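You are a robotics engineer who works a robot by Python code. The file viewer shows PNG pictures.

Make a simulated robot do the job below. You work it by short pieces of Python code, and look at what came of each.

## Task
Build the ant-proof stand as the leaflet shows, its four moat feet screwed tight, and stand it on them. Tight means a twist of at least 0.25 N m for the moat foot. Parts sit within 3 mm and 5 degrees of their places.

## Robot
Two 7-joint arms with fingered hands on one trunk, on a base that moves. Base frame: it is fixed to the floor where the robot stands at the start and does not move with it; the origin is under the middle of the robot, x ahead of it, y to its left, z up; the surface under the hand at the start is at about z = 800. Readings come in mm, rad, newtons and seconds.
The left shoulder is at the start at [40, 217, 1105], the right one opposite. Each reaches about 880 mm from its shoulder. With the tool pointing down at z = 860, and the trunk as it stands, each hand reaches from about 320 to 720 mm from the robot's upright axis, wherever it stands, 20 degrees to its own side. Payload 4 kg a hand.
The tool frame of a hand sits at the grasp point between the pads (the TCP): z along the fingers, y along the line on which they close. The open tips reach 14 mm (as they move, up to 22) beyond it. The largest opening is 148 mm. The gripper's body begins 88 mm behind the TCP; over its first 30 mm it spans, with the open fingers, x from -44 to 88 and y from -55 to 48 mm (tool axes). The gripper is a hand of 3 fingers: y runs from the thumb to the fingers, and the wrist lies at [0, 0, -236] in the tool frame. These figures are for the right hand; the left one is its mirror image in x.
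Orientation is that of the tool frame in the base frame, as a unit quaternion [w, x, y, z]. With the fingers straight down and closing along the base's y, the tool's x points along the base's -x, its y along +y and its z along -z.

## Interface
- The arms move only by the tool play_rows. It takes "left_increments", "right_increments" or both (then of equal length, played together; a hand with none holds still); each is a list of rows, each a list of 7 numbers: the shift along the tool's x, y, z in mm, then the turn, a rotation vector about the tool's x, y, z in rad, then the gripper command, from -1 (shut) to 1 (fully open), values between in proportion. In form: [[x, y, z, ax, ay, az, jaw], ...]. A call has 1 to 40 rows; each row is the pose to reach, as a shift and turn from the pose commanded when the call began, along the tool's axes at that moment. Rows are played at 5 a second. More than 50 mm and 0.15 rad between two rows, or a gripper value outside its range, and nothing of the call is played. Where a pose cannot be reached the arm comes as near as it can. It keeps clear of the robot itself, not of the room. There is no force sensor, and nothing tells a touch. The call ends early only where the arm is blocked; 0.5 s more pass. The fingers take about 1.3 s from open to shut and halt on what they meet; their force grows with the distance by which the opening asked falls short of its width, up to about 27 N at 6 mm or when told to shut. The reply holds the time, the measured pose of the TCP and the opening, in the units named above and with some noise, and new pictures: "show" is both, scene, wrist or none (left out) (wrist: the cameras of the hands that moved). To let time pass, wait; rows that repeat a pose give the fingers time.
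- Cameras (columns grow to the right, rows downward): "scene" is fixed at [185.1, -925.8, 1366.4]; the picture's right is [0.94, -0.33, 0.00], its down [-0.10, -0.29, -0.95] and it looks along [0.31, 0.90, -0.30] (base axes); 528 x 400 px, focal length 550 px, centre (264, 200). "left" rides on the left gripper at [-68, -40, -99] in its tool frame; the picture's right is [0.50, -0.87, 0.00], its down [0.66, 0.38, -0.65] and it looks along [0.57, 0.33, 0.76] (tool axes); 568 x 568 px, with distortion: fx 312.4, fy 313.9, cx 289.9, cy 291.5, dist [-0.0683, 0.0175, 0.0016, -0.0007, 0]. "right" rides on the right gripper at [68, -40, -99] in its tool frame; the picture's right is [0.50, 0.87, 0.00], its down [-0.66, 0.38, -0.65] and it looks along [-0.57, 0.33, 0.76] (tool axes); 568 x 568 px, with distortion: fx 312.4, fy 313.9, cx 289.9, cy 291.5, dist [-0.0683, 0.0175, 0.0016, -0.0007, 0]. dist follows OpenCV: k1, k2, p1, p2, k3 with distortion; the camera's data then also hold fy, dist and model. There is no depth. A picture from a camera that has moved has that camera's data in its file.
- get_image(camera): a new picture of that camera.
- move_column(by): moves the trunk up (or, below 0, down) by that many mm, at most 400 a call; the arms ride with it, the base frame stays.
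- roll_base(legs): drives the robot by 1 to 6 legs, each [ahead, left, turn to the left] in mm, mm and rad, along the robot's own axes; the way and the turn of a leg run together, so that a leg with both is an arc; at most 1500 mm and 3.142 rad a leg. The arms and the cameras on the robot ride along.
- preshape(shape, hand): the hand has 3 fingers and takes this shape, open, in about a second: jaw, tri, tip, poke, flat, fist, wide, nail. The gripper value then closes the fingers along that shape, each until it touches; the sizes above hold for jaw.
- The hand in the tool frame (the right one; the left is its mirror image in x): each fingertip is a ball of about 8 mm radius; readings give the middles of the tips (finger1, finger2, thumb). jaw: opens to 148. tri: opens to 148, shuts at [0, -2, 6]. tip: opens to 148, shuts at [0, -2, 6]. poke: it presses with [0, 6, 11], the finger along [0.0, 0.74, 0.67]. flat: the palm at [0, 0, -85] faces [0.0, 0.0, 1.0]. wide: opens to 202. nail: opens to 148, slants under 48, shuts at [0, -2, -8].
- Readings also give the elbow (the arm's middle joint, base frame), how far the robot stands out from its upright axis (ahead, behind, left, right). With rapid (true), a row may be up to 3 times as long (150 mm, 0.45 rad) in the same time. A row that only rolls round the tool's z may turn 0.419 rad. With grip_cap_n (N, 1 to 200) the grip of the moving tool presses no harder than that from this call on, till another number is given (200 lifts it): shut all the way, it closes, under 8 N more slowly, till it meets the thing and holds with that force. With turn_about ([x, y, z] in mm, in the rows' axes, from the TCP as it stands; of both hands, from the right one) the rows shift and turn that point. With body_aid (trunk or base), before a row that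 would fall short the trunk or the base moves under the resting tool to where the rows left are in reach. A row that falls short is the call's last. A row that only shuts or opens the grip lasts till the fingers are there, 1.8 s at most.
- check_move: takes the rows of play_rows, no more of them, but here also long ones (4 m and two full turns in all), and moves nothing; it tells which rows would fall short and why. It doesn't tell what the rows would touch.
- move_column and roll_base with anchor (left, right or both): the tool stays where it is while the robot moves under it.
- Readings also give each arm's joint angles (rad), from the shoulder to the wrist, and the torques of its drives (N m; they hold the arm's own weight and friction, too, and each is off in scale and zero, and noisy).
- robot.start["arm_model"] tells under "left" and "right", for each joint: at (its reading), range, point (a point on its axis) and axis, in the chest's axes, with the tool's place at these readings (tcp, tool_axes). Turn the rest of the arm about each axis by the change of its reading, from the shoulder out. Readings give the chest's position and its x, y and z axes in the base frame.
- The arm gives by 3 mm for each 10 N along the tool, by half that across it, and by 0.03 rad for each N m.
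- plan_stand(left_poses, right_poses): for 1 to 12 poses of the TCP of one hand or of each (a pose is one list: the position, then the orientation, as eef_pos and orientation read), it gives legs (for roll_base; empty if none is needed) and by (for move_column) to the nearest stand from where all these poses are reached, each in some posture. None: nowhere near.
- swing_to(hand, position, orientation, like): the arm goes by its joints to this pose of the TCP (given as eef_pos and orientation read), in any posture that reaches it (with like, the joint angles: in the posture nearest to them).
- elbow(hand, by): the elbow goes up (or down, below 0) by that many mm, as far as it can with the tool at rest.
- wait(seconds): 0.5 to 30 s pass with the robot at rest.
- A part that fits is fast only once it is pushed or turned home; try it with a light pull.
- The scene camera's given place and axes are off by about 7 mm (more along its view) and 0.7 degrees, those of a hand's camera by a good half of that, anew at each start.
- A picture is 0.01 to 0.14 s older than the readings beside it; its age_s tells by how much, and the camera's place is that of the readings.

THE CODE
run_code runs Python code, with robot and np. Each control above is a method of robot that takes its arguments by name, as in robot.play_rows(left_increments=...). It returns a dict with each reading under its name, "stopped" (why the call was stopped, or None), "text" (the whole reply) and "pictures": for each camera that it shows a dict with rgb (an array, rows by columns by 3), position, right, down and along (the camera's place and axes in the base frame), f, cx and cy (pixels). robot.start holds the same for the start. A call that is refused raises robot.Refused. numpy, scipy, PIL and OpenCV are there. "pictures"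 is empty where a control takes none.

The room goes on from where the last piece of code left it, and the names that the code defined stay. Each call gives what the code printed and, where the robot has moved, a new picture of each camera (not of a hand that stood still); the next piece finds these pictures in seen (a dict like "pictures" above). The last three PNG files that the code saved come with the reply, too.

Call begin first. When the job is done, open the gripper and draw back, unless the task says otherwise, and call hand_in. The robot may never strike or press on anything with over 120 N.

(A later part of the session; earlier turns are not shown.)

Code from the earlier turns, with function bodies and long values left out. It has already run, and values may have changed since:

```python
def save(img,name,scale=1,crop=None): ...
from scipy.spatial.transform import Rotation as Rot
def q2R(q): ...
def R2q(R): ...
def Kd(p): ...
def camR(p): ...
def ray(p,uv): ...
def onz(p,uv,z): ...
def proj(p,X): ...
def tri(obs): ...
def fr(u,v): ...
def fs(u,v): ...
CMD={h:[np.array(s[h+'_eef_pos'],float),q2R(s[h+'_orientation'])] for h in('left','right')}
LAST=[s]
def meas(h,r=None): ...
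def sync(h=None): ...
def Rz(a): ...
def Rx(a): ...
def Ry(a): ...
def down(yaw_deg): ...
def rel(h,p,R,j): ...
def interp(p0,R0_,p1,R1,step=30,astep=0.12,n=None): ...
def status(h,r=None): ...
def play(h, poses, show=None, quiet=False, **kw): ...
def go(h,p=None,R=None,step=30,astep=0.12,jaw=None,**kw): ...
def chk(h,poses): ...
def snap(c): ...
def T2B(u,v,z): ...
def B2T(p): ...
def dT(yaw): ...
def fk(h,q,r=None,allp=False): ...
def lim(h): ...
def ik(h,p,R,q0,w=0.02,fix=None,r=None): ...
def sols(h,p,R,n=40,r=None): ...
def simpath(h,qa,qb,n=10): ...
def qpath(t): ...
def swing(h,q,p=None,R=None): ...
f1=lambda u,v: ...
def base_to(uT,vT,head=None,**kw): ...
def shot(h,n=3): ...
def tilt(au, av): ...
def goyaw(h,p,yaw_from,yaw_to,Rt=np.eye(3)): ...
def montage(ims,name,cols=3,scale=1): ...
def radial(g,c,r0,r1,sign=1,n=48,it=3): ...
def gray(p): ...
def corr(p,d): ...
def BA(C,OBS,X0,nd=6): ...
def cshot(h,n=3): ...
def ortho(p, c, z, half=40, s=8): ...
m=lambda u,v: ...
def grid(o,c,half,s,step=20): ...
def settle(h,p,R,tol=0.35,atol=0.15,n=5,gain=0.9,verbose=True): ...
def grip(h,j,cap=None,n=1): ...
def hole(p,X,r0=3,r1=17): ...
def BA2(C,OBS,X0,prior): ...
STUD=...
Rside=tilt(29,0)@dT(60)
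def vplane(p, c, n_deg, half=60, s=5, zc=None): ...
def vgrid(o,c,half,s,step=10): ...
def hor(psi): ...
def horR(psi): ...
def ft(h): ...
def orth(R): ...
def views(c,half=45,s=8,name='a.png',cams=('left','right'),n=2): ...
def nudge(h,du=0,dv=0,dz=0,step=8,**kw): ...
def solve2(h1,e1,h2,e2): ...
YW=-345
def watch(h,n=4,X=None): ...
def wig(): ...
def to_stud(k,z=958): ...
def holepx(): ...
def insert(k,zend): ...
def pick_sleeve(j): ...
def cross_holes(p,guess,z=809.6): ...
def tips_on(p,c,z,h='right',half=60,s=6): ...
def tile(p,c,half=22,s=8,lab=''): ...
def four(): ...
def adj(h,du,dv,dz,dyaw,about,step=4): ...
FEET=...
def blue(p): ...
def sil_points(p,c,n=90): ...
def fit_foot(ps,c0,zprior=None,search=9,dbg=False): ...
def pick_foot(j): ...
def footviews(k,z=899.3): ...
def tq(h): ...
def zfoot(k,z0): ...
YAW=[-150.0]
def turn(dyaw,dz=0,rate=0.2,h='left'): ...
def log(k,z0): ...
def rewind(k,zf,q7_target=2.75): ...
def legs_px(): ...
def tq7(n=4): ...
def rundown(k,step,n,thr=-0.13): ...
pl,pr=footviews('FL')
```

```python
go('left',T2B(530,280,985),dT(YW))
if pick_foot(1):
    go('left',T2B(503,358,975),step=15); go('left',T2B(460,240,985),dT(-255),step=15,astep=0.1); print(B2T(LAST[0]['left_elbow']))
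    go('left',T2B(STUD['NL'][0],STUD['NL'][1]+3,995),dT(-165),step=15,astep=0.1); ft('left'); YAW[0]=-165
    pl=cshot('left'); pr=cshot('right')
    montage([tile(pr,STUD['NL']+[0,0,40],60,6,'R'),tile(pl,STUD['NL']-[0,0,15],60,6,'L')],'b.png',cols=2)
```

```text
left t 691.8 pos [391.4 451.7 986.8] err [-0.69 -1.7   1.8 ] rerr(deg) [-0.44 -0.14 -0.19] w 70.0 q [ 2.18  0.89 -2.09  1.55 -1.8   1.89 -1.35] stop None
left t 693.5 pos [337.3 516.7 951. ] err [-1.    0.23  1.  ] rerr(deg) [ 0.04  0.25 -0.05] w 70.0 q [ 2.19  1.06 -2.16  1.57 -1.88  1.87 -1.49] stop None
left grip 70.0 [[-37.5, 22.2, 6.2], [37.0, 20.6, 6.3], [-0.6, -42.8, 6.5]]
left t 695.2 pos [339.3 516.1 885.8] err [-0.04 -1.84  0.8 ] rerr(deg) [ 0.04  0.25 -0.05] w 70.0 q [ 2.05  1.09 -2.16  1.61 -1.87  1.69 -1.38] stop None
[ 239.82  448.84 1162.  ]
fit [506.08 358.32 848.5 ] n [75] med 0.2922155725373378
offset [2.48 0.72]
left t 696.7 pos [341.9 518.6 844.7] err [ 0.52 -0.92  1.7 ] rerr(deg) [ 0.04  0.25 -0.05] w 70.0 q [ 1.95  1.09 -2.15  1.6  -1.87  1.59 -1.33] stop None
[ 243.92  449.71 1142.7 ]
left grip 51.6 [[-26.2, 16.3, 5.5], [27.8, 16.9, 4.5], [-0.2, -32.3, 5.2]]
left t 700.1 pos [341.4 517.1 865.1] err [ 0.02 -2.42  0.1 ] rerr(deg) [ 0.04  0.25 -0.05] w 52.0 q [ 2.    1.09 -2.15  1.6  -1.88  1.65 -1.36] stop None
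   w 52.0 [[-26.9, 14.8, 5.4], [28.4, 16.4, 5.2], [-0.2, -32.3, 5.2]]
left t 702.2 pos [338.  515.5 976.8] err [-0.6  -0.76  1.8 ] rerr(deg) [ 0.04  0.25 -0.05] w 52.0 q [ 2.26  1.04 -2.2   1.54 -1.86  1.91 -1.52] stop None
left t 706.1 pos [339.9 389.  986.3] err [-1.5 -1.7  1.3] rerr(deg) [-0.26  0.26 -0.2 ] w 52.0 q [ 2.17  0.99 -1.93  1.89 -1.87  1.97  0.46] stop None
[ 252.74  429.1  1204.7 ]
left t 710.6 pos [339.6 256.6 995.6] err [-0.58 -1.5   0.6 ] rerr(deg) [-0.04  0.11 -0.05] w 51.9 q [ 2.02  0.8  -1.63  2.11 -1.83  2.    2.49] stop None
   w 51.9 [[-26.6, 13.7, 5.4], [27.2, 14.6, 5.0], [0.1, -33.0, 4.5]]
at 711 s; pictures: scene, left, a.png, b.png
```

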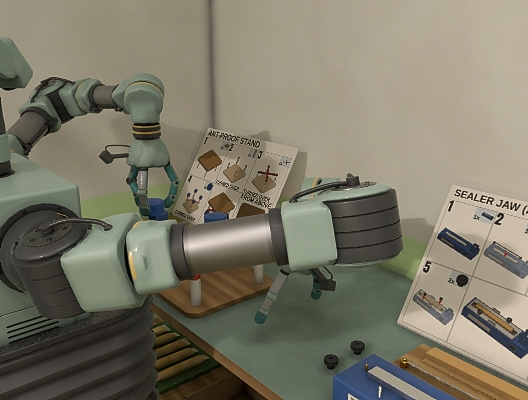

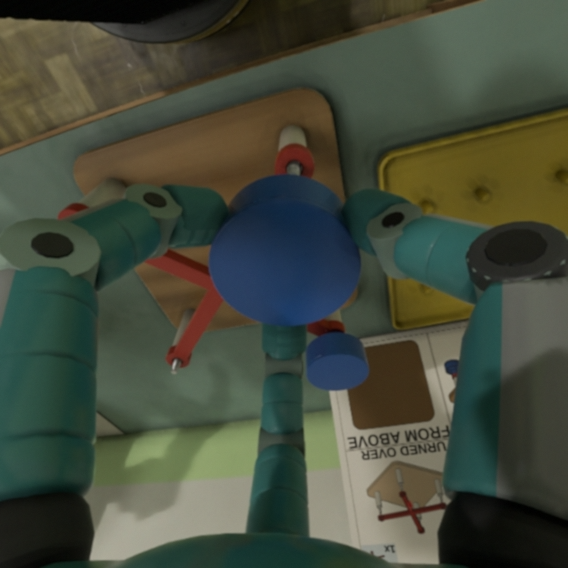

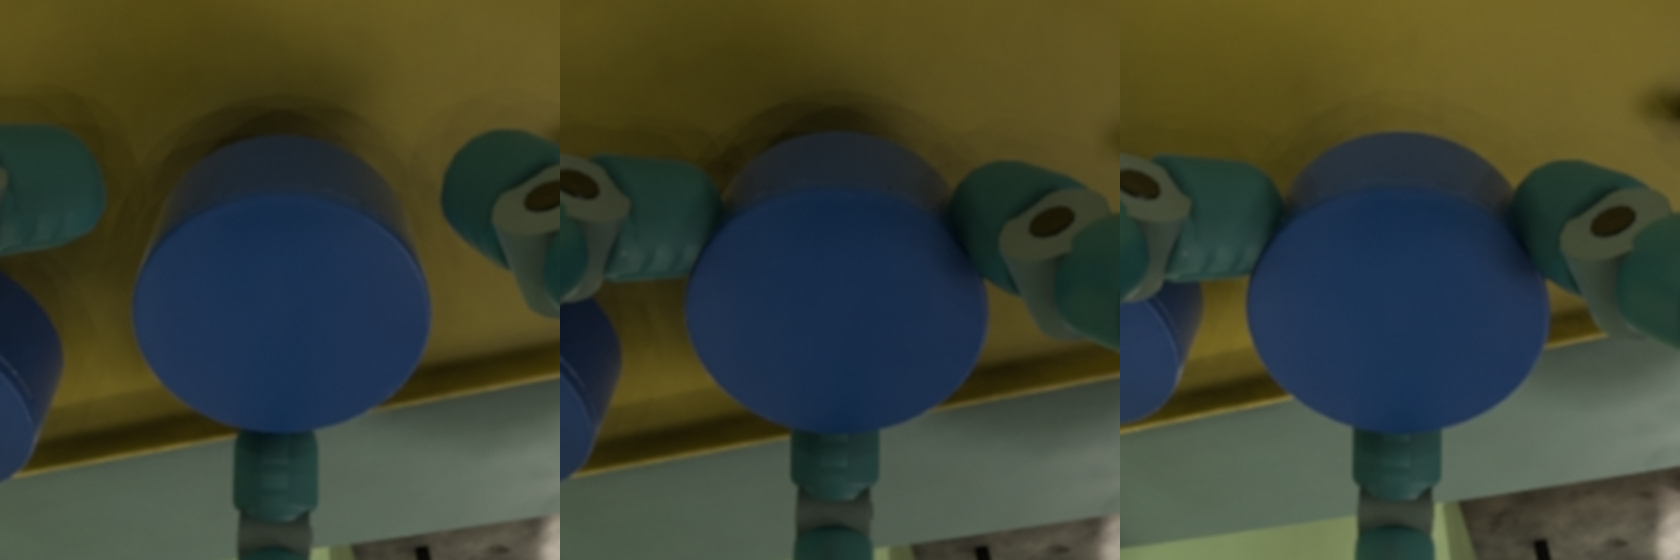

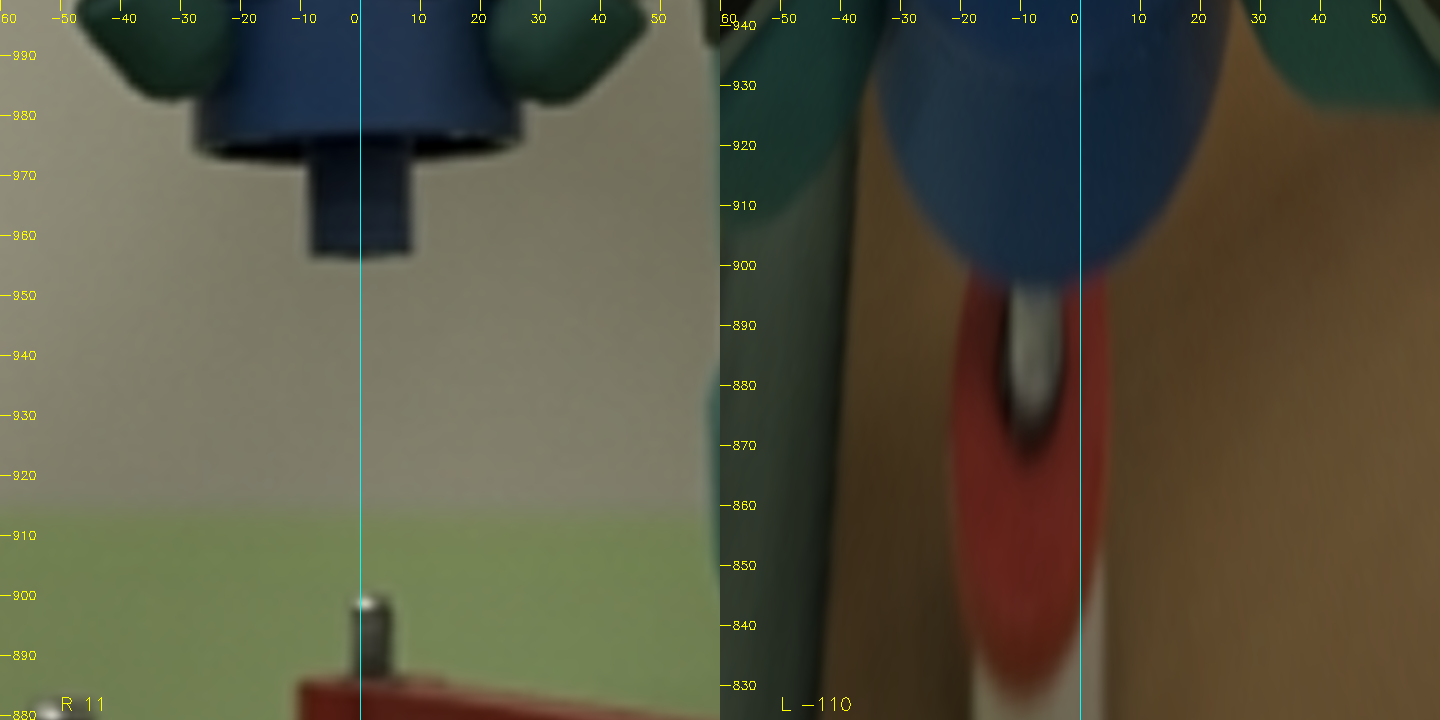

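```python
def set_board(FL,NL):
    FL=np.array(FL,float);NL=np.array(NL,float); a=(FL-NL)/np.linalg.norm(FL-NL); b=np.array([a[1],-a[0]]); c=(FL+NL)/2
    for k,p in dict(FL=c+85.1*a,NL=c-85.1*a,FR=c+85.1*a+170.3*b,NR=c-85.1*a+170.3*b).items(): STUD[k][:2]=p
    print(STUD)
set_board((581.3,116.2),(411.1,121.6))
nudge('left',1.3,2.9,-53,step=8)
def footviews2(k,z=899.3):
    pl=cshot('left'); pr=cshot('right'); c=STUD[k].copy(); c[2]=z
    montage([tile(pr,c+[0,0,15],40,9,'R'),tile(pl,c-[0,0,45],60,6,'L')],'a.png',cols=2); return pl,pr
pl,pr=footviews2('NL')
```

```text
{'NR': array([405.74, -48.62, 899.3 ]), 'FR': array([575.86, -54.01, 899.3 ]), 'NL': array([411.14, 121.6 , 899.3 ]), 'FL': array([581.26, 116.2 , 899.3 ])}
left t 712.6 pos [339.1 260.1 943.4] err [-1.24 -1.18  1.4 ] rerr(deg) [-0.04  0.11  0.06] w 52.1 q [ 1.91  0.82 -1.66  2.18 -1.91  1.92  2.57] stop None
at 713 s; pictures: scene, left, a.png
```

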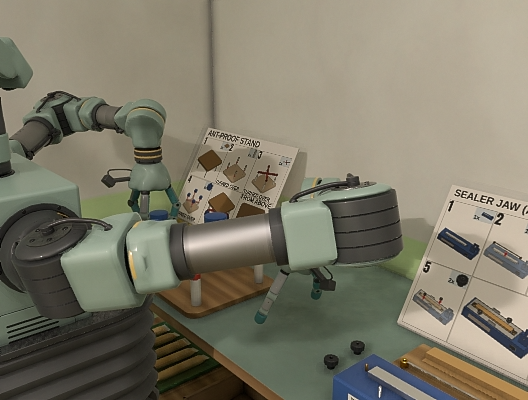

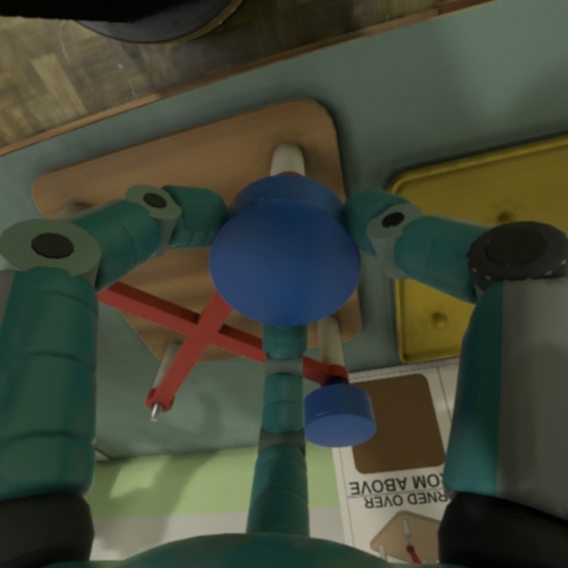

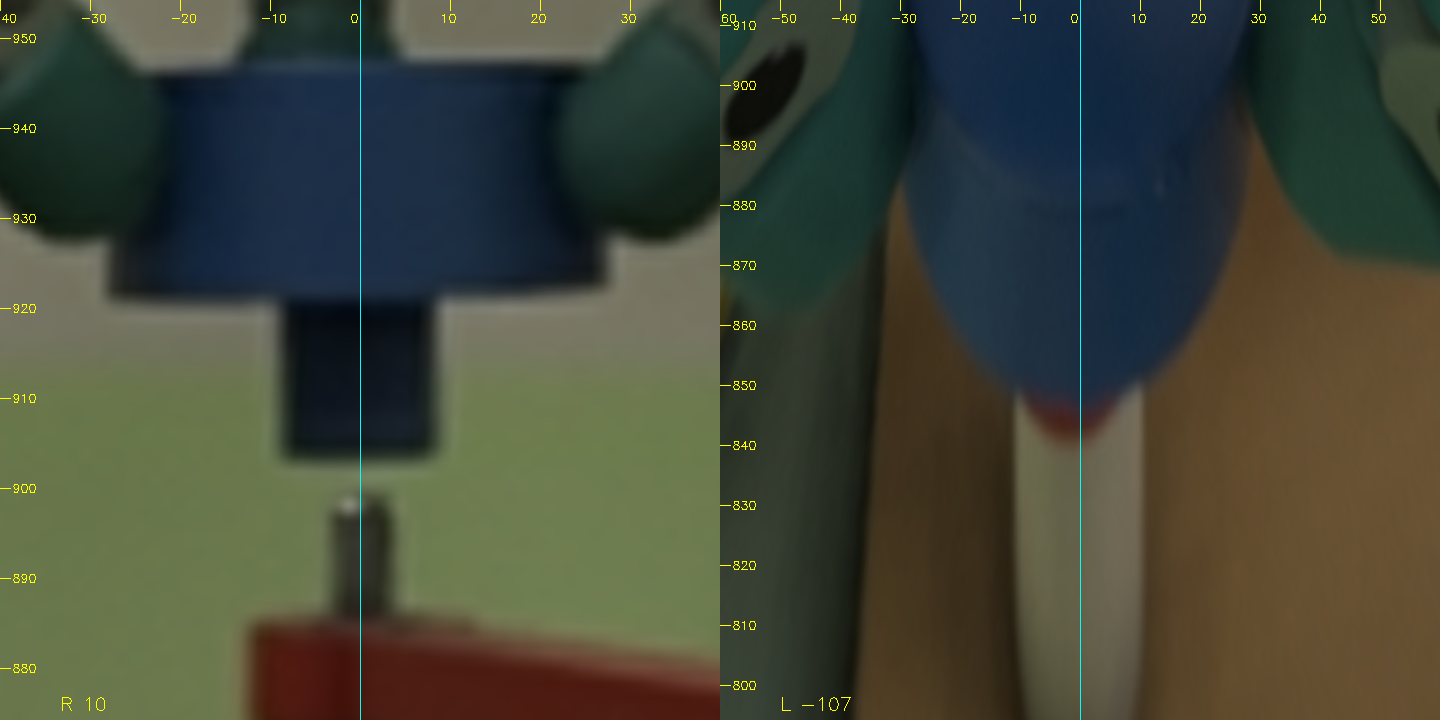

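```python
def seat_foot(k):
    z0=CMD['left'][0][2]
    nudge('left',0,0,-7,step=2,quiet=True); X=zfoot(k,940); print('foot',X,'tcp',meas('left')[0][2],LAST[0]['left_joint torques'][0])
    if X[2]>942.3: print('did not enter'); return False
    nudge('left',0,0,-6,step=2,quiet=True); X=zfoot(k,935); print('foot',X,'tcp',meas('left')[0][2],LAST[0]['left_joint torques'][0])
    for i in range(3):
        if meas('left')[0][2]-CMD['left'][0][2]>2.2: break
        nudge('left',0,0,-1.5,quiet=True); X=zfoot(k,934.5); print('foot',X,'tcp',meas('left')[0][2],CMD['left'][0][2],LAST[0]['left_joint torques'][0])
    return X[2]<936.5
TOT=[0]
def screw(k,maxstrokes=6,target=-0.40):
    hist=[]
    for sidx in range(maxstrokes):
        while True:
            q7=LAST[0]['left_joint angles'][6]; t=np.mean(hist[-2:]) if hist else 0
            step=60 if TOT[0]<1100 else (25 if t>-0.03 and (not hist or hist[-1]>-0.05) else 7)
            room=np.degrees(q7+2.86)
            if room<5: break
            step=min(step,room)
            r=turn(-step,-1.25*step/360); TOT[0]+=step; hist.append(r['left_joint torques'][6])
            if r['stopped']: return False
            e=np.degrees(Rot.from_matrix(meas('left')[1]@CMD['left'][1].T).as_rotvec())[2]
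            print('%d:%.2f(%.1f)'%(TOT[0],hist[-1],e),end=' ')
            if TOT[0]<1100 and hist[-1]<-0.15: print('early torque'); return False
            if hist[-1]<target+0.04:
                v=tq7(3); print('hold',v)
                if np.mean(v)<target+0.02: return True
            if len(hist)>22 and max(hist[-22:])<-0.15: print('plateau'); return False
        print()
        zf=rewind(k,934-1.25*TOT[0]/360); nudge('left',0,0,-2.5,quiet=True)
    return False
TOT[0]=0
if seat_foot('NL'):
    ok=screw('NL'); print(ok)
pl,pr=footviews2('NL')
```

```text
foot [409.44 121.47 941.02] tcp 935.7 12.36
foot [410.22 120.69 933.43] tcp 930.1 12.37
foot [410.23 120.64 933.39] tcp 930.0 927.5 11.7
60:0.07(0.0) 120:-0.01(0.0) 180:0.02(-0.0) 240:-0.01(-0.2) 300:0.06(-0.3) 315:0.05(-0.1) 
left grip 67.8 [[-36.8, 21.0, 5.5], [36.0, 20.3, 6.6], [-0.5, -41.9, 4.6]]
left grip 51.2 [[-28.1, 15.9, 5.2], [28.8, 16.1, 5.5], [-0.1, -31.9, 4.7]]
rewound; foot [409.16 120.45 932.16] moved [-0.77  1.43 -4.04] q7 2.681 elbow [ 317.99  387.24 1162.7 ]
375:0.03(-0.2) 435:0.06(0.1) 495:0.07(0.0) 555:0.04(-0.2) 615:0.11(0.2) 637:0.05(0.0) 
left grip 68.3 [[-35.9, 21.3, 5.5], [35.9, 21.6, 5.7], [0.5, -42.0, 4.7]]
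left grip 52.4 [[-28.3, 15.2, 5.1], [29.4, 17.3, 5.1], [0.4, -30.6, 5.0]]
rewound; foot [409.54 120.55 931.38] moved [-0.55  0.3   5.18] q7 2.658 elbow [ 317.4   386.29 1163.4 ]
697:0.03(0.3) 757:0.08(0.0) 817:0.05(-0.0) 877:0.05(0.0) 937:0.05(0.1) 958:0.03(0.1) 
left grip 67.8 [[-37.8, 20.6, 5.4], [37.1, 21.4, 5.9], [-0.2, -41.5, 6.4]]
left grip 51.3 [[-27.8, 16.4, 6.7], [29.1, 16.6, 4.9], [0.1, -31.8, 4.4]]
rewound; foot [409.36 120.79 930.33] moved [-0.7   0.63  2.53] q7 2.665 elbow [ 320.11  390.49 1162.6 ]
1018:0.02(0.2) 1078:0.02(-0.3) 1138:0.08(0.1) 1163:0.04(-0.3) 1188:0.09(-0.3) 1213:0.08(-0.3) 1238:0.02(-0.3) 1263:0.05(-0.4) 1279:0.03(-0.4) 
left grip 67.5 [[-35.8, 21.5, 5.4], [35.5, 19.5, 5.3], [-0.2, -41.6, 6.1]]
left grip 52.0 [[-28.4, 16.8, 4.4], [28.5, 16.4, 4.5], [-0.4, -29.5, 5.2]]
rewound; foot [408.61 121.57 929.83] moved [-0.55  0.42  2.43] q7 2.669 elbow [ 316.07  387.56 1161.7 ]
1304:0.02(-0.0) 1329:0.10(0.4) 1354:0.06(0.3) 1379:0.05(-0.1) 1404:0.03(0.2) 1429:-0.04(-0.1) 1454:-0.07(0.3) 1461:-0.04(0.0) 1468:-0.12(0.3) 1475:-0.11(0.2) 1482:-0.10(0.5) 1489:-0.19(0.7) 1496:-0.16(0.8) 1503:-0.20(0.6) 1510:-0.30(0.6) 1517:-0.26(0.7) 1524:-0.34(0.5) 1531:-0.36(1.0) 1538:-0.33(1.2) 1545:-0.40(0.8) hold [-0.34, -0.4, -0.42]
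True
at 815 s; pictures: scene, left, a.png
```

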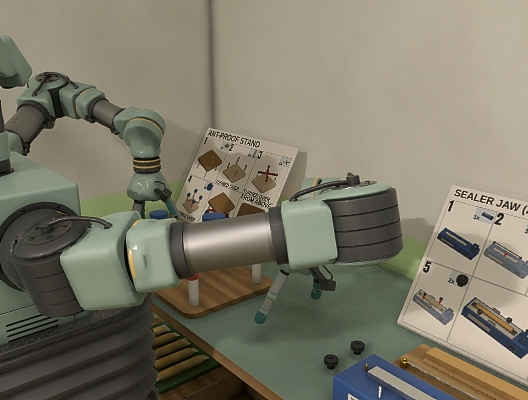

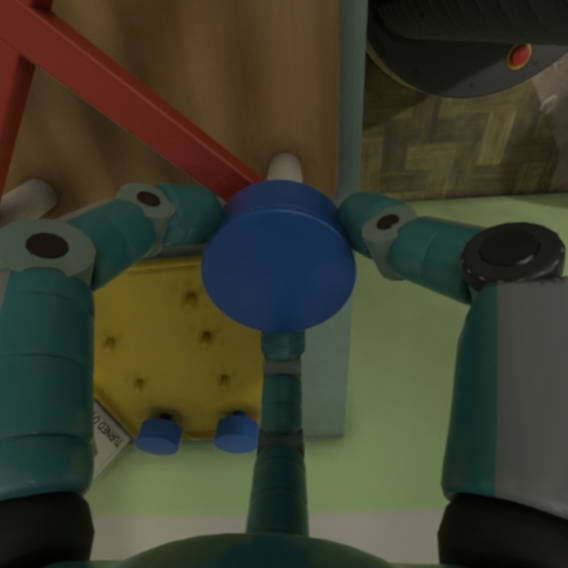

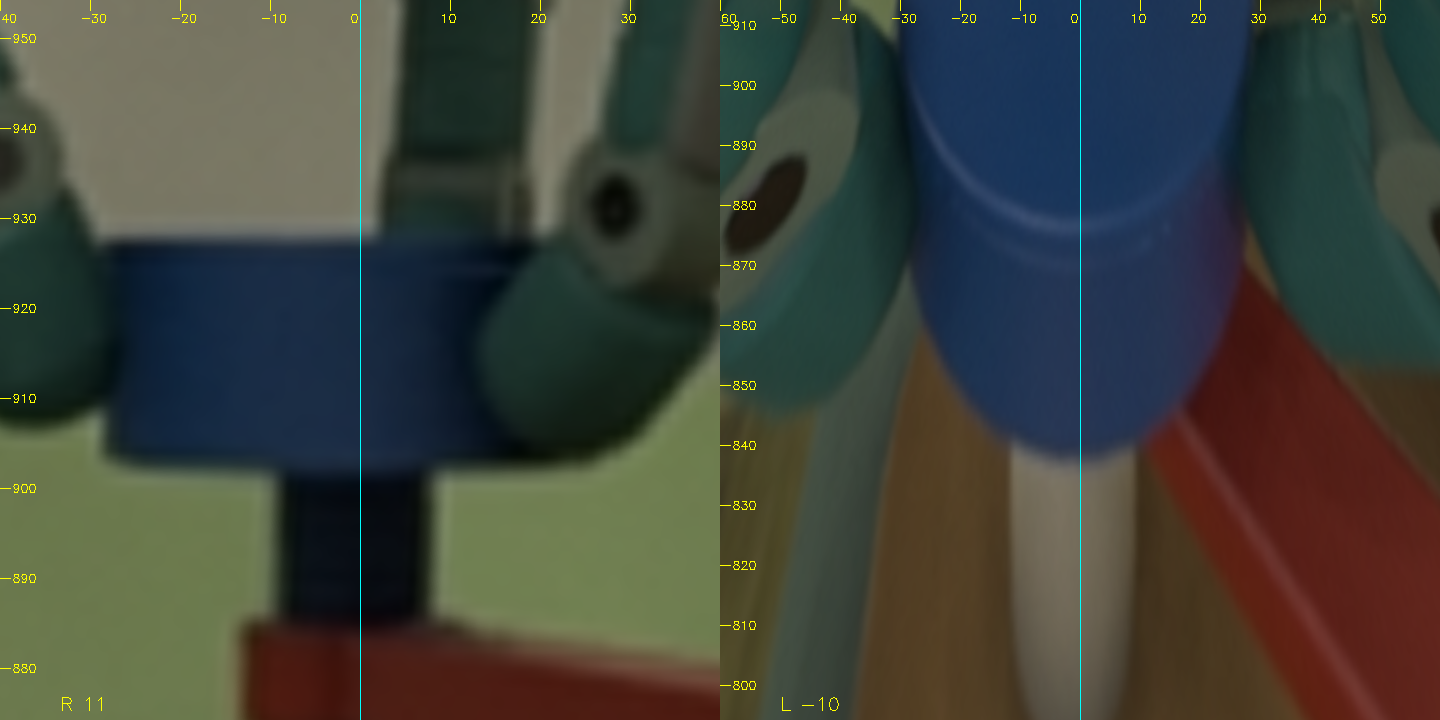

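```python
grip('left',-0.05); print(tq7(2))
nudge('left',0,0,65,step=15)
go('left',T2B(500,110,1000),dT(-420)); grip('left',0.8); pa=cshot('left')
go('left',T2B(500,150,1000),dT(-345)); pb=cshot('left')
FLn=fit_foot([pa,pb],np.r_[STUD['FL'][:2],928],zprior=928,dbg=True,search=14); NLn=fit_foot([pa,pb],np.r_[STUD['NL'][:2],928],zprior=928,dbg=True)
set_board(FLn[:2],NLn[:2])
def out(): 
    r=LAST[0]; print('   leftmost v',r['stands out'][2]+B2T(r['robot x, y, heading'][:2]+[0])[1],'elbow',B2T(r['left_elbow']))
grip('left',-0.05)
go('left',T2B(560,350,985)); out()
r=robot.elbow(hand='left',by=30); LAST[0]=r; status('left'); out()
chk('left',[(T2B(607.3,441.5,950),dT(YW)),(T2B(609.3,442.5,843),dT(YW))])
montage([pa['rgb'],pb['rgb']],'a.png',cols=2)
```

```text
left grip 70.6 [[-36.6, 20.9, 5.9], [36.5, 22.0, 5.2], [0.0, -43.0, 5.0]]
[0.14, 0.11]
left t 818.9 pos [336.7 261.7 984.7] err [-0.23 -1.24  1.46] rerr(deg) [-0.21  0.09 -0.3 ] w 70.5 q [ 2.25  0.78 -1.97  2.14 -1.64  1.69 -2.02] stop None
left t 820.3 pos [ 423.8  282.3 1001.2] err [-2.09 -1.81  1.2 ] rerr(deg) [-0.32  0.11 -0.09] w 70.5 q [ 2.21  0.62 -2.02  1.76 -1.61  1.73 -2.16] stop None
left grip 131.3 [[-63.8, 36.9, 5.8], [64.9, 36.8, 6.1], [0.1, -75.7, 6.5]]
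left t 824.4 pos [ 411.2  320.7 1001.2] err [-0.16 -0.68  1.2 ] rerr(deg) [-0.14  0.07 -0.05] w 131.3 q [ 2.22  0.7  -2.05  1.76 -1.65  1.76 -0.94] stop None
fit [579.18 118.33 928.  ] n [103, 33] med 0.5518986175043716
fit [408.66 122.21 928.  ] n [90, 110] med 0.7660903423921472
{'NR': array([404.97, -48.05, 899.3 ]), 'FR': array([575.12, -51.92, 899.3 ]), 'NL': array([408.84, 122.2 , 899.3 ]), 'FL': array([579.  , 118.33, 899.3 ])}
left grip 69.1 [[-37.3, 21.5, 6.7], [37.0, 20.8, 6.2], [0.1, -42.4, 6.5]]
left t 828.5 pos [395.1 529.1 986.7] err [ 0.49 -0.41  1.7 ] rerr(deg) [-0.36  0.   -0.19] w 70.0 q [ 2.18  0.86 -2.21  1.26 -1.76  1.88 -1.64] stop None
   leftmost v 477.5330817435625 elbow [ 281.2   398.04 1216.6 ]
left t 829.6 pos [394.4 528.3 986.5] err [-0.21 -1.21  1.5 ] rerr(deg) [-0.14  0.07 -0.19] w 70.0 q [ 2.28  0.8  -2.42  1.26 -1.57  1.75 -1.63] stop None
   leftmost v 466.5330817435625 elbow [ 276.11  388.01 1242.7 ]
every row is in reach
left fingertips at the last pose, as now bent (base frame): [[424.0, 671.0, 838.0], [364.0, 627.0, 838.0], [432.0, 598.0, 838.0]]
at 830 s; pictures: scene, left, a.png
```

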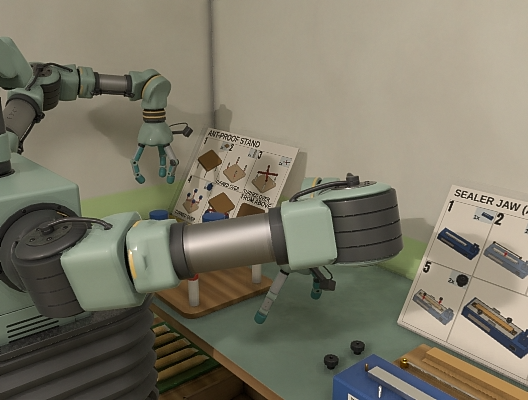

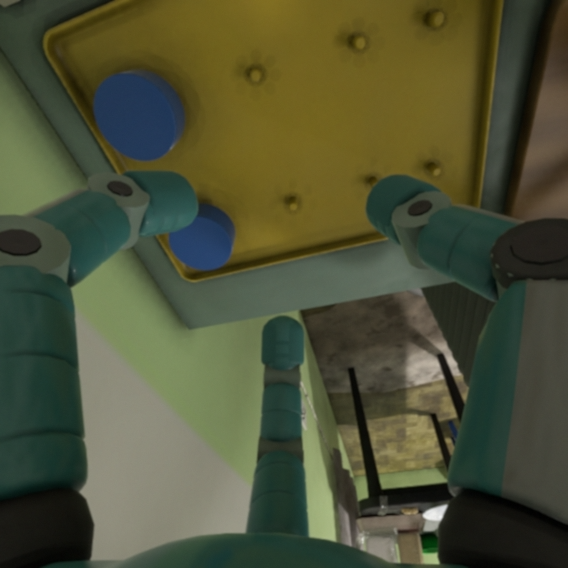

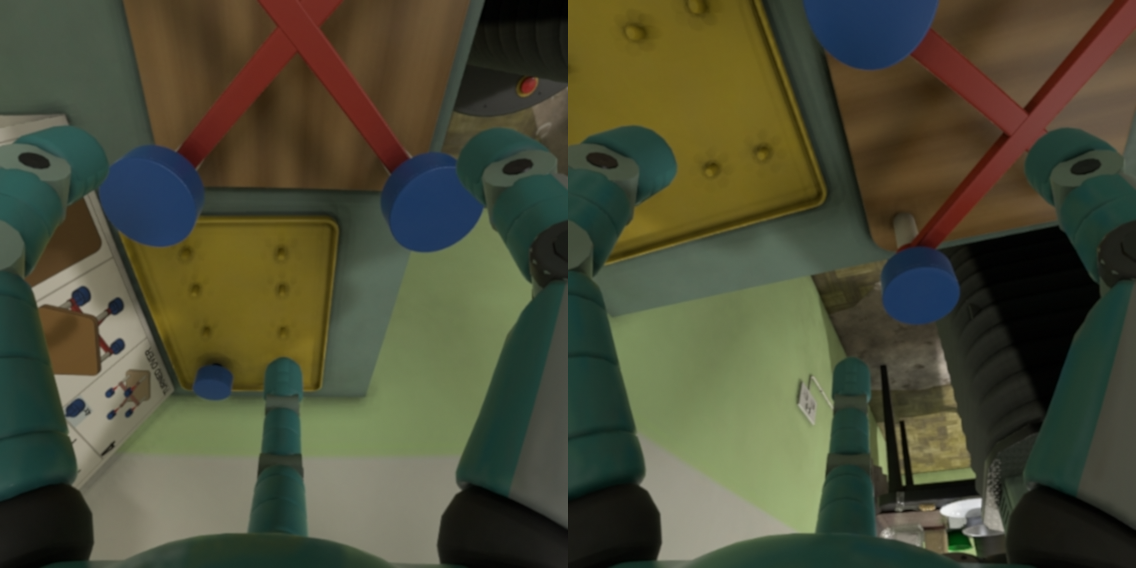

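```python
go('right',T2B(492,-240,885),Rside)
def pick_foot(j):
    u,v,z=FEET[j]
    go('left',T2B(u,v,950),dT(YW),step=20); out()
    if B2T(LAST[0]['left_elbow'])[1]>440: print('elbow too near the wall'); return False
    go('left',T2B(u+2,v+1,885),step=20); out()
    X=fit_foot([cshot('left')],FEET[j],zprior=z+1.5,dbg=True); d=X[:2]-B2T(meas('left')[0])[:2]; print('offset',d)
    if np.linalg.norm(d)>5: return False
    nudge('left',d[0],d[1],-42,step=10); out()
    p0=cshot('left'); grip('left',-0.35); r=robot.wait(seconds=0.5); p1=cshot('left')
    nudge('left',0,0,22,step=5); ft('left'); p2=cshot('left')
    montage([p['rgb'][110:390,145:425] for p in (p0,p1,p2)],'a.png',scale=2)
    return True
if pick_foot(2):
    go('left',T2B(600,425,990),step=15); go('left',T2B(520,200,995),dT(-280),step=15,astep=0.1); out()
    go('left',T2B(510,30,995),dT(-220),step=15,astep=0.1)
    go('left',T2B(STUD['FR'][0]+1,STUD['FR'][1]+2,995),dT(-165),step=15,astep=0.1); ft('left'); YAW[0]=-165
    pl=cshot('left'); pr=cshot('right')
    montage([tile(pr,STUD['FR']+[0,0,40],60,6,'R'),tile(pl,STUD['FR']-[0,0,15],60,6,'L')],'b.png',cols=2)
```

```text
right t 830.4 pos [545.5 -45.  884.4] err [-0.07 -0.11 -0.6 ] rerr(deg) [ 0.12 -0.17 -0.15] w 146.6 q [ 1.86  0.88 -1.96  1.89 -1.41  1.13  1.03] stop None
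left t 832.3 pos [405.1 631.8 950.5] err [-0.34 -0.14  0.5 ] rerr(deg) [-0.4   0.11 -0.3 ] w 70.0 q [ 1.94  0.74 -2.2   0.64 -1.72  1.92 -2.11] stop None
   leftmost v 506.5330817435625 elbow [ 335.57  362.14 1176.1 ]
left t 834.7 pos [406.  632.1 885.4] err [-0.94 -1.5   0.4 ] rerr(deg) [-0.36  0.   -0.19] w 70.0 q [ 1.83  0.78 -2.14  0.72 -1.7   1.76 -1.99] stop None
   leftmost v 505.5330817435625 elbow [ 332.32  374.46 1143.9 ]
fit [609.5  443.22 847.79] n [76] med 0.07702881982484544
offset [1.63 1.78]
left t 836.3 pos [408.4 633.7 843.6] err [ 0.59 -2.15  0.6 ] rerr(deg) [-0.36  0.   -0.19] w 70.0 q [ 1.74  0.78 -2.11  0.7  -1.67  1.67 -1.96] stop None
   leftmost v 507.5330817435625 elbow [ 335.19  374.1  1121.5 ]
left grip 51.7 [[-28.2, 16.5, 5.4], [29.1, 16.3, 4.8], [-0.1, -30.4, 5.5]]
left t 839.7 pos [407.5 634.4 865.6] err [-0.31 -1.45  0.6 ] rerr(deg) [-0.29  0.15 -0.19] w 51.8 q [ 1.78  0.78 -2.12  0.69 -1.68  1.72 -1.99] stop None
   w 51.8 [[-28.2, 16.5, 5.4], [27.9, 16.0, 4.7], [-0.1, -30.4, 5.5]]
left t 842.0 pos [405.5 612.  990.4] err [ 0.87 -1.92  0.4 ] rerr(deg) [-0.36  0.   -0.19] w 51.7 q [ 2.03  0.75 -2.18  0.72 -1.81  2.01 -2.09] stop None
left t 846.2 pos [411.1 372.4 996.6] err [-0.73 -2.83  1.6 ] rerr(deg) [-0.02  0.16 -0.43] w 51.7 q [ 2.08  0.81 -1.87  1.66 -1.87  1.98 -0.02] stop None
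   leftmost v 458.5330817435625 elbow [ 301.24  380.89 1212.8 ]
left t 849.3 pos [464.5 211.2 997.1] err [ 0.24 -2.01  2.1 ] rerr(deg) [ 0.15  0.21 -0.17] w 51.7 q [ 1.93  0.47 -1.63  1.67 -1.92  2.02  1.4 ] stop None
left t 852.1 pos [554.5 159.7 996.3] err [-0.41 -3.06  1.3 ] rerr(deg) [-0.25  0.04 -0.05] w 51.4 q [ 1.87  0.19 -1.6   1.22 -2.01  2.09  2.18] stop None
   w 51.4 [[-28.2, 16.5, 5.4], [27.3, 15.7, 5.0], [0.2, -32.3, 4.3]]
at 852 s; pictures: scene, right, left, a.png, b.png
```

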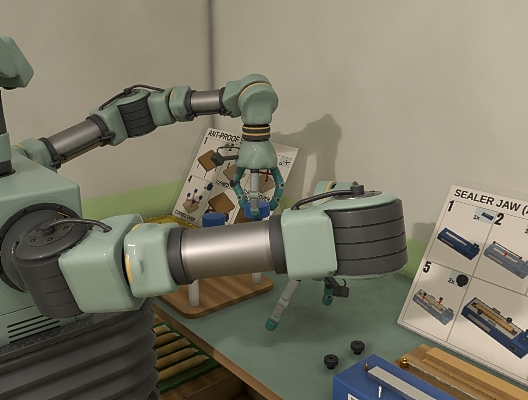

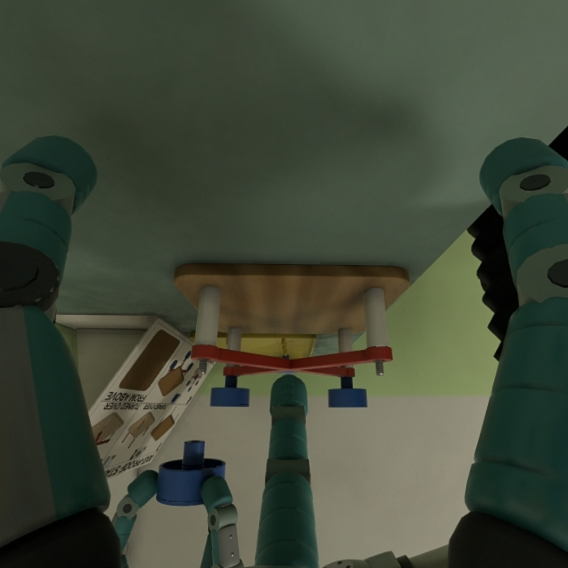

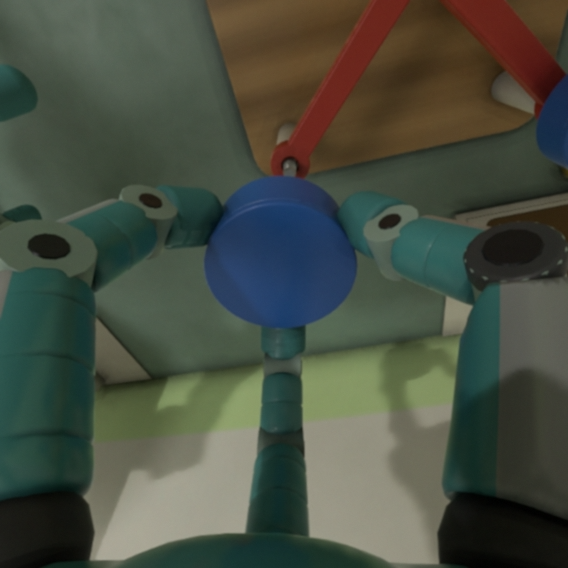

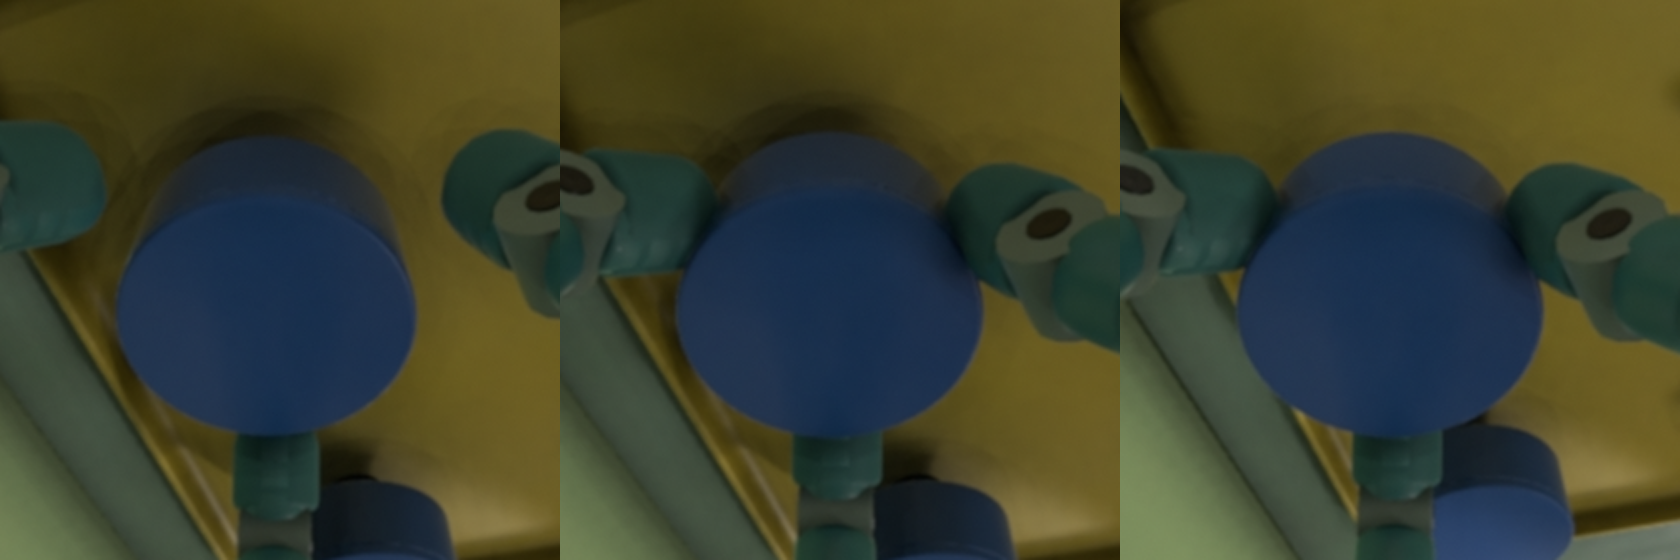

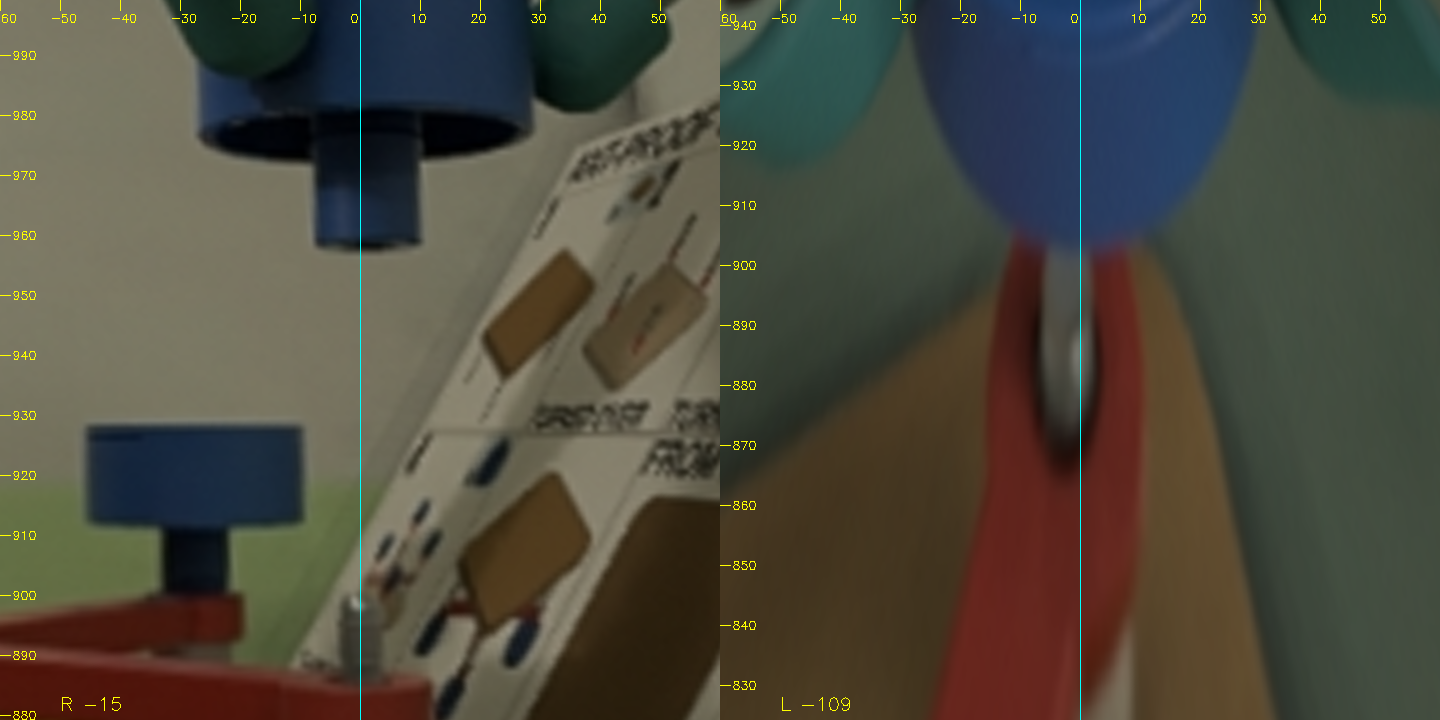

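```python
e=solve2(-15,1.25,-109,2.6); print(e)
STUD['FR'][:2]+=solve2(-15,0.1,-109,-1.9)
nudge('left',-e[0],-e[1],-54,step=8)
pl,pr=footviews2('FR')
```

```text
[ 0.51 -2.93]
left t 854.8 pos [551.6 164.7 943.1] err [-1.77 -0.6   2.1 ] rerr(deg) [-0.18  0.18 -0.19] w 51.4 q [ 1.77  0.22 -1.59  1.31 -2.05  2.    2.26] stop None
at 855 s; pictures: scene, left, a.png
```

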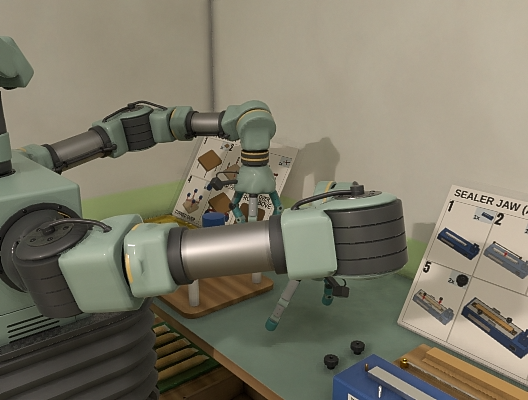

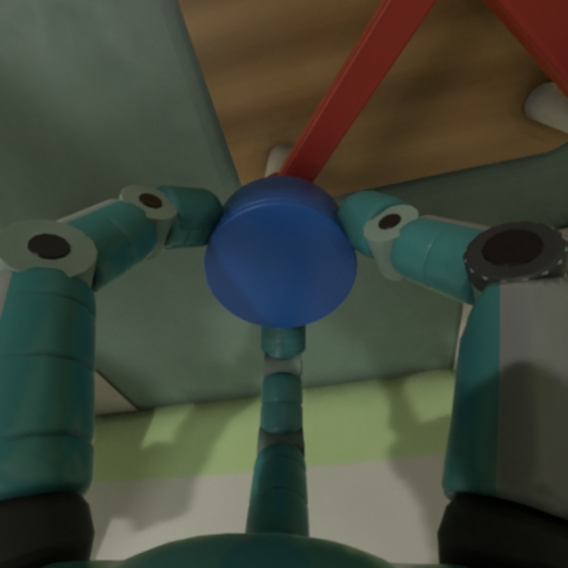

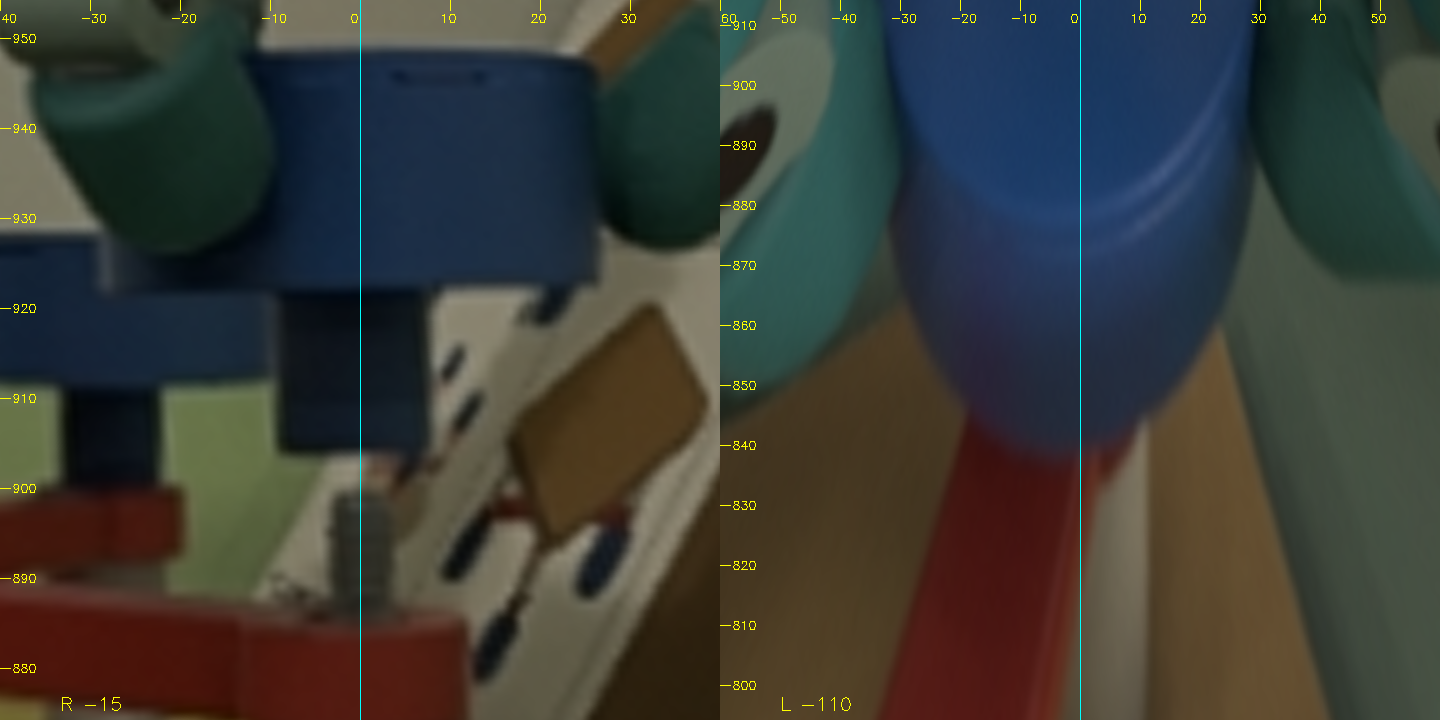

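```python
e=solve2(-15,-0.55,-110,-1.75); print(e)
nudge('left',-e[0],-e[1],-1.5)
pl,pr=footviews2('FR')
```

```text
[-0.06  1.89]
left t 855.3 pos [554.3 162.3 940.6] err [ 0.19 -1.27  1.1 ] rerr(deg) [-0.18  0.18 -0.05] w 51.4 q [ 1.77  0.21 -1.6   1.3  -2.05  2.    2.26] stop None
at 855 s; pictures: scene, a.png
```

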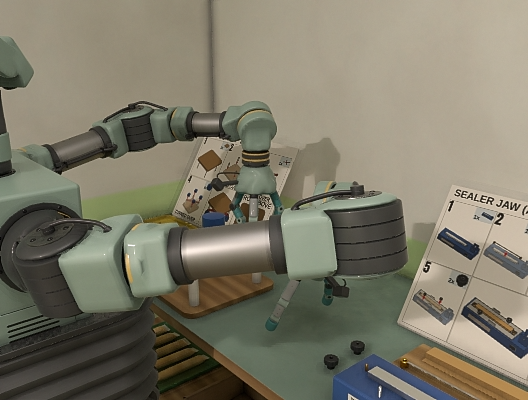

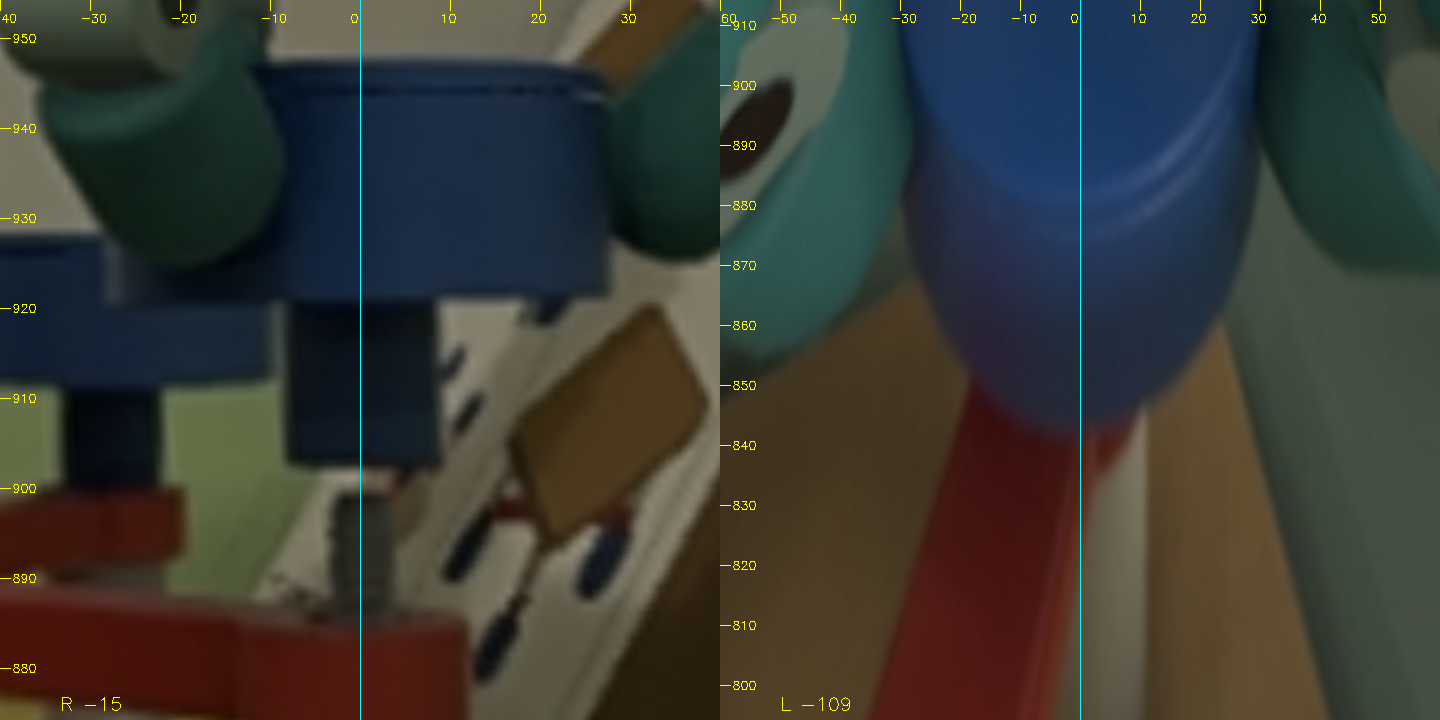

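```python
TOT[0]=0
if seat_foot('FR'):
    ok=screw('FR'); print(ok)
pl,pr=footviews2('FR')
```

```text
foot [572.97 -48.56 938.06] tcp 934.0 18.64
foot [574.35 -49.56 934.2 ] tcp 929.7 17.27
60:0.08(0.0) 120:0.04(-0.2) 180:0.02(-0.2) 240:0.05(-0.2) 298:0.08(-0.1) 
left grip 67.5 [[-35.9, 20.5, 6.0], [36.9, 20.4, 6.0], [-0.5, -42.3, 6.4]]
left grip 52.2 [[-30.0, 15.5, 4.8], [28.8, 16.2, 5.1], [0.0, -30.9, 4.7]]
rewound; foot [574.49 -49.87 933.38] moved [-0.29  0.46 -1.82] q7 2.667 elbow [ 420.73  188.55 1140.7 ]
358:0.10(-0.4) 418:0.00(-0.3) 478:0.09(-0.4) 538:0.10(-0.2) 598:0.07(-0.1) 621:0.09(-0.1) 
left grip 67.9 [[-35.5, 20.6, 6.6], [35.5, 21.6, 4.4], [0.3, -42.2, 6.6]]
left grip 50.6 [[-27.0, 15.8, 5.3], [29.4, 16.0, 5.2], [-0.6, -30.2, 4.8]]
rewound; foot [572.74 -47.51 931.87] moved [-1.2   1.95  3.87] q7 2.642 elbow [ 415.11  190.1  1141.9 ]
681:0.04(0.0) 741:0.05(0.1) 801:0.13(0.1) 861:0.10(0.0) 921:0.07(0.2) 941:0.06(0.1) 
left grip 69.1 [[-37.3, 20.8, 4.6], [36.1, 20.7, 5.5], [-0.3, -42.0, 5.1]]
left grip 50.0 [[-27.8, 17.5, 4.8], [29.6, 17.2, 6.6], [-0.2, -30.5, 5.8]]
rewound; foot [570.41 -47.86 930.74] moved [-2.01 -1.13  2.04] q7 2.667 elbow [ 416.56  189.96 1142.4 ]
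1001:0.06(0.2) 1061:0.03(-0.1) 1121:0.03(-0.1) 1146:0.02(-0.3) 1171:0.06(-0.3) 1196:0.07(-0.2) 1221:0.04(-0.4) 1246:0.11(-0.2) 1264:0.01(-0.4) 
left grip 68.4 [[-35.8, 20.7, 5.2], [36.5, 21.0, 4.5], [0.0, -42.3, 5.9]]
left grip 51.1 [[-29.4, 15.7, 6.1], [28.7, 17.2, 5.2], [0.3, -31.3, 5.2]]
rewound; foot [569.03 -48.75 929.99] moved [-1.05  1.25  1.09] q7 2.667 elbow [ 419.5   190.64 1140.  ]
1289:0.04(0.0) 1314:0.04(0.2) 1339:0.07(0.0) 1364:0.04(0.1) 1389:0.05(0.1) 1414:0.06(0.2) 1439:0.01(0.1) 1464:0.03(-0.1) 1489:-0.17(0.4) 1496:-0.21(0.6) 1503:-0.18(0.4) 1510:-0.24(0.2) 1517:-0.25(0.7) 1524:-0.32(0.7) 1531:-0.36(0.5) 1538:-0.31(0.6) 1545:-0.39(0.6) hold [-0.37, -0.35, -0.38]
1552:-0.27(0.8) 1559:-0.41(0.7) hold [-0.38, -0.37, -0.3]
1566:-0.41(0.9) hold [-0.41, -0.37, -0.46]
True
at 964 s; pictures: scene, left, a.png
```

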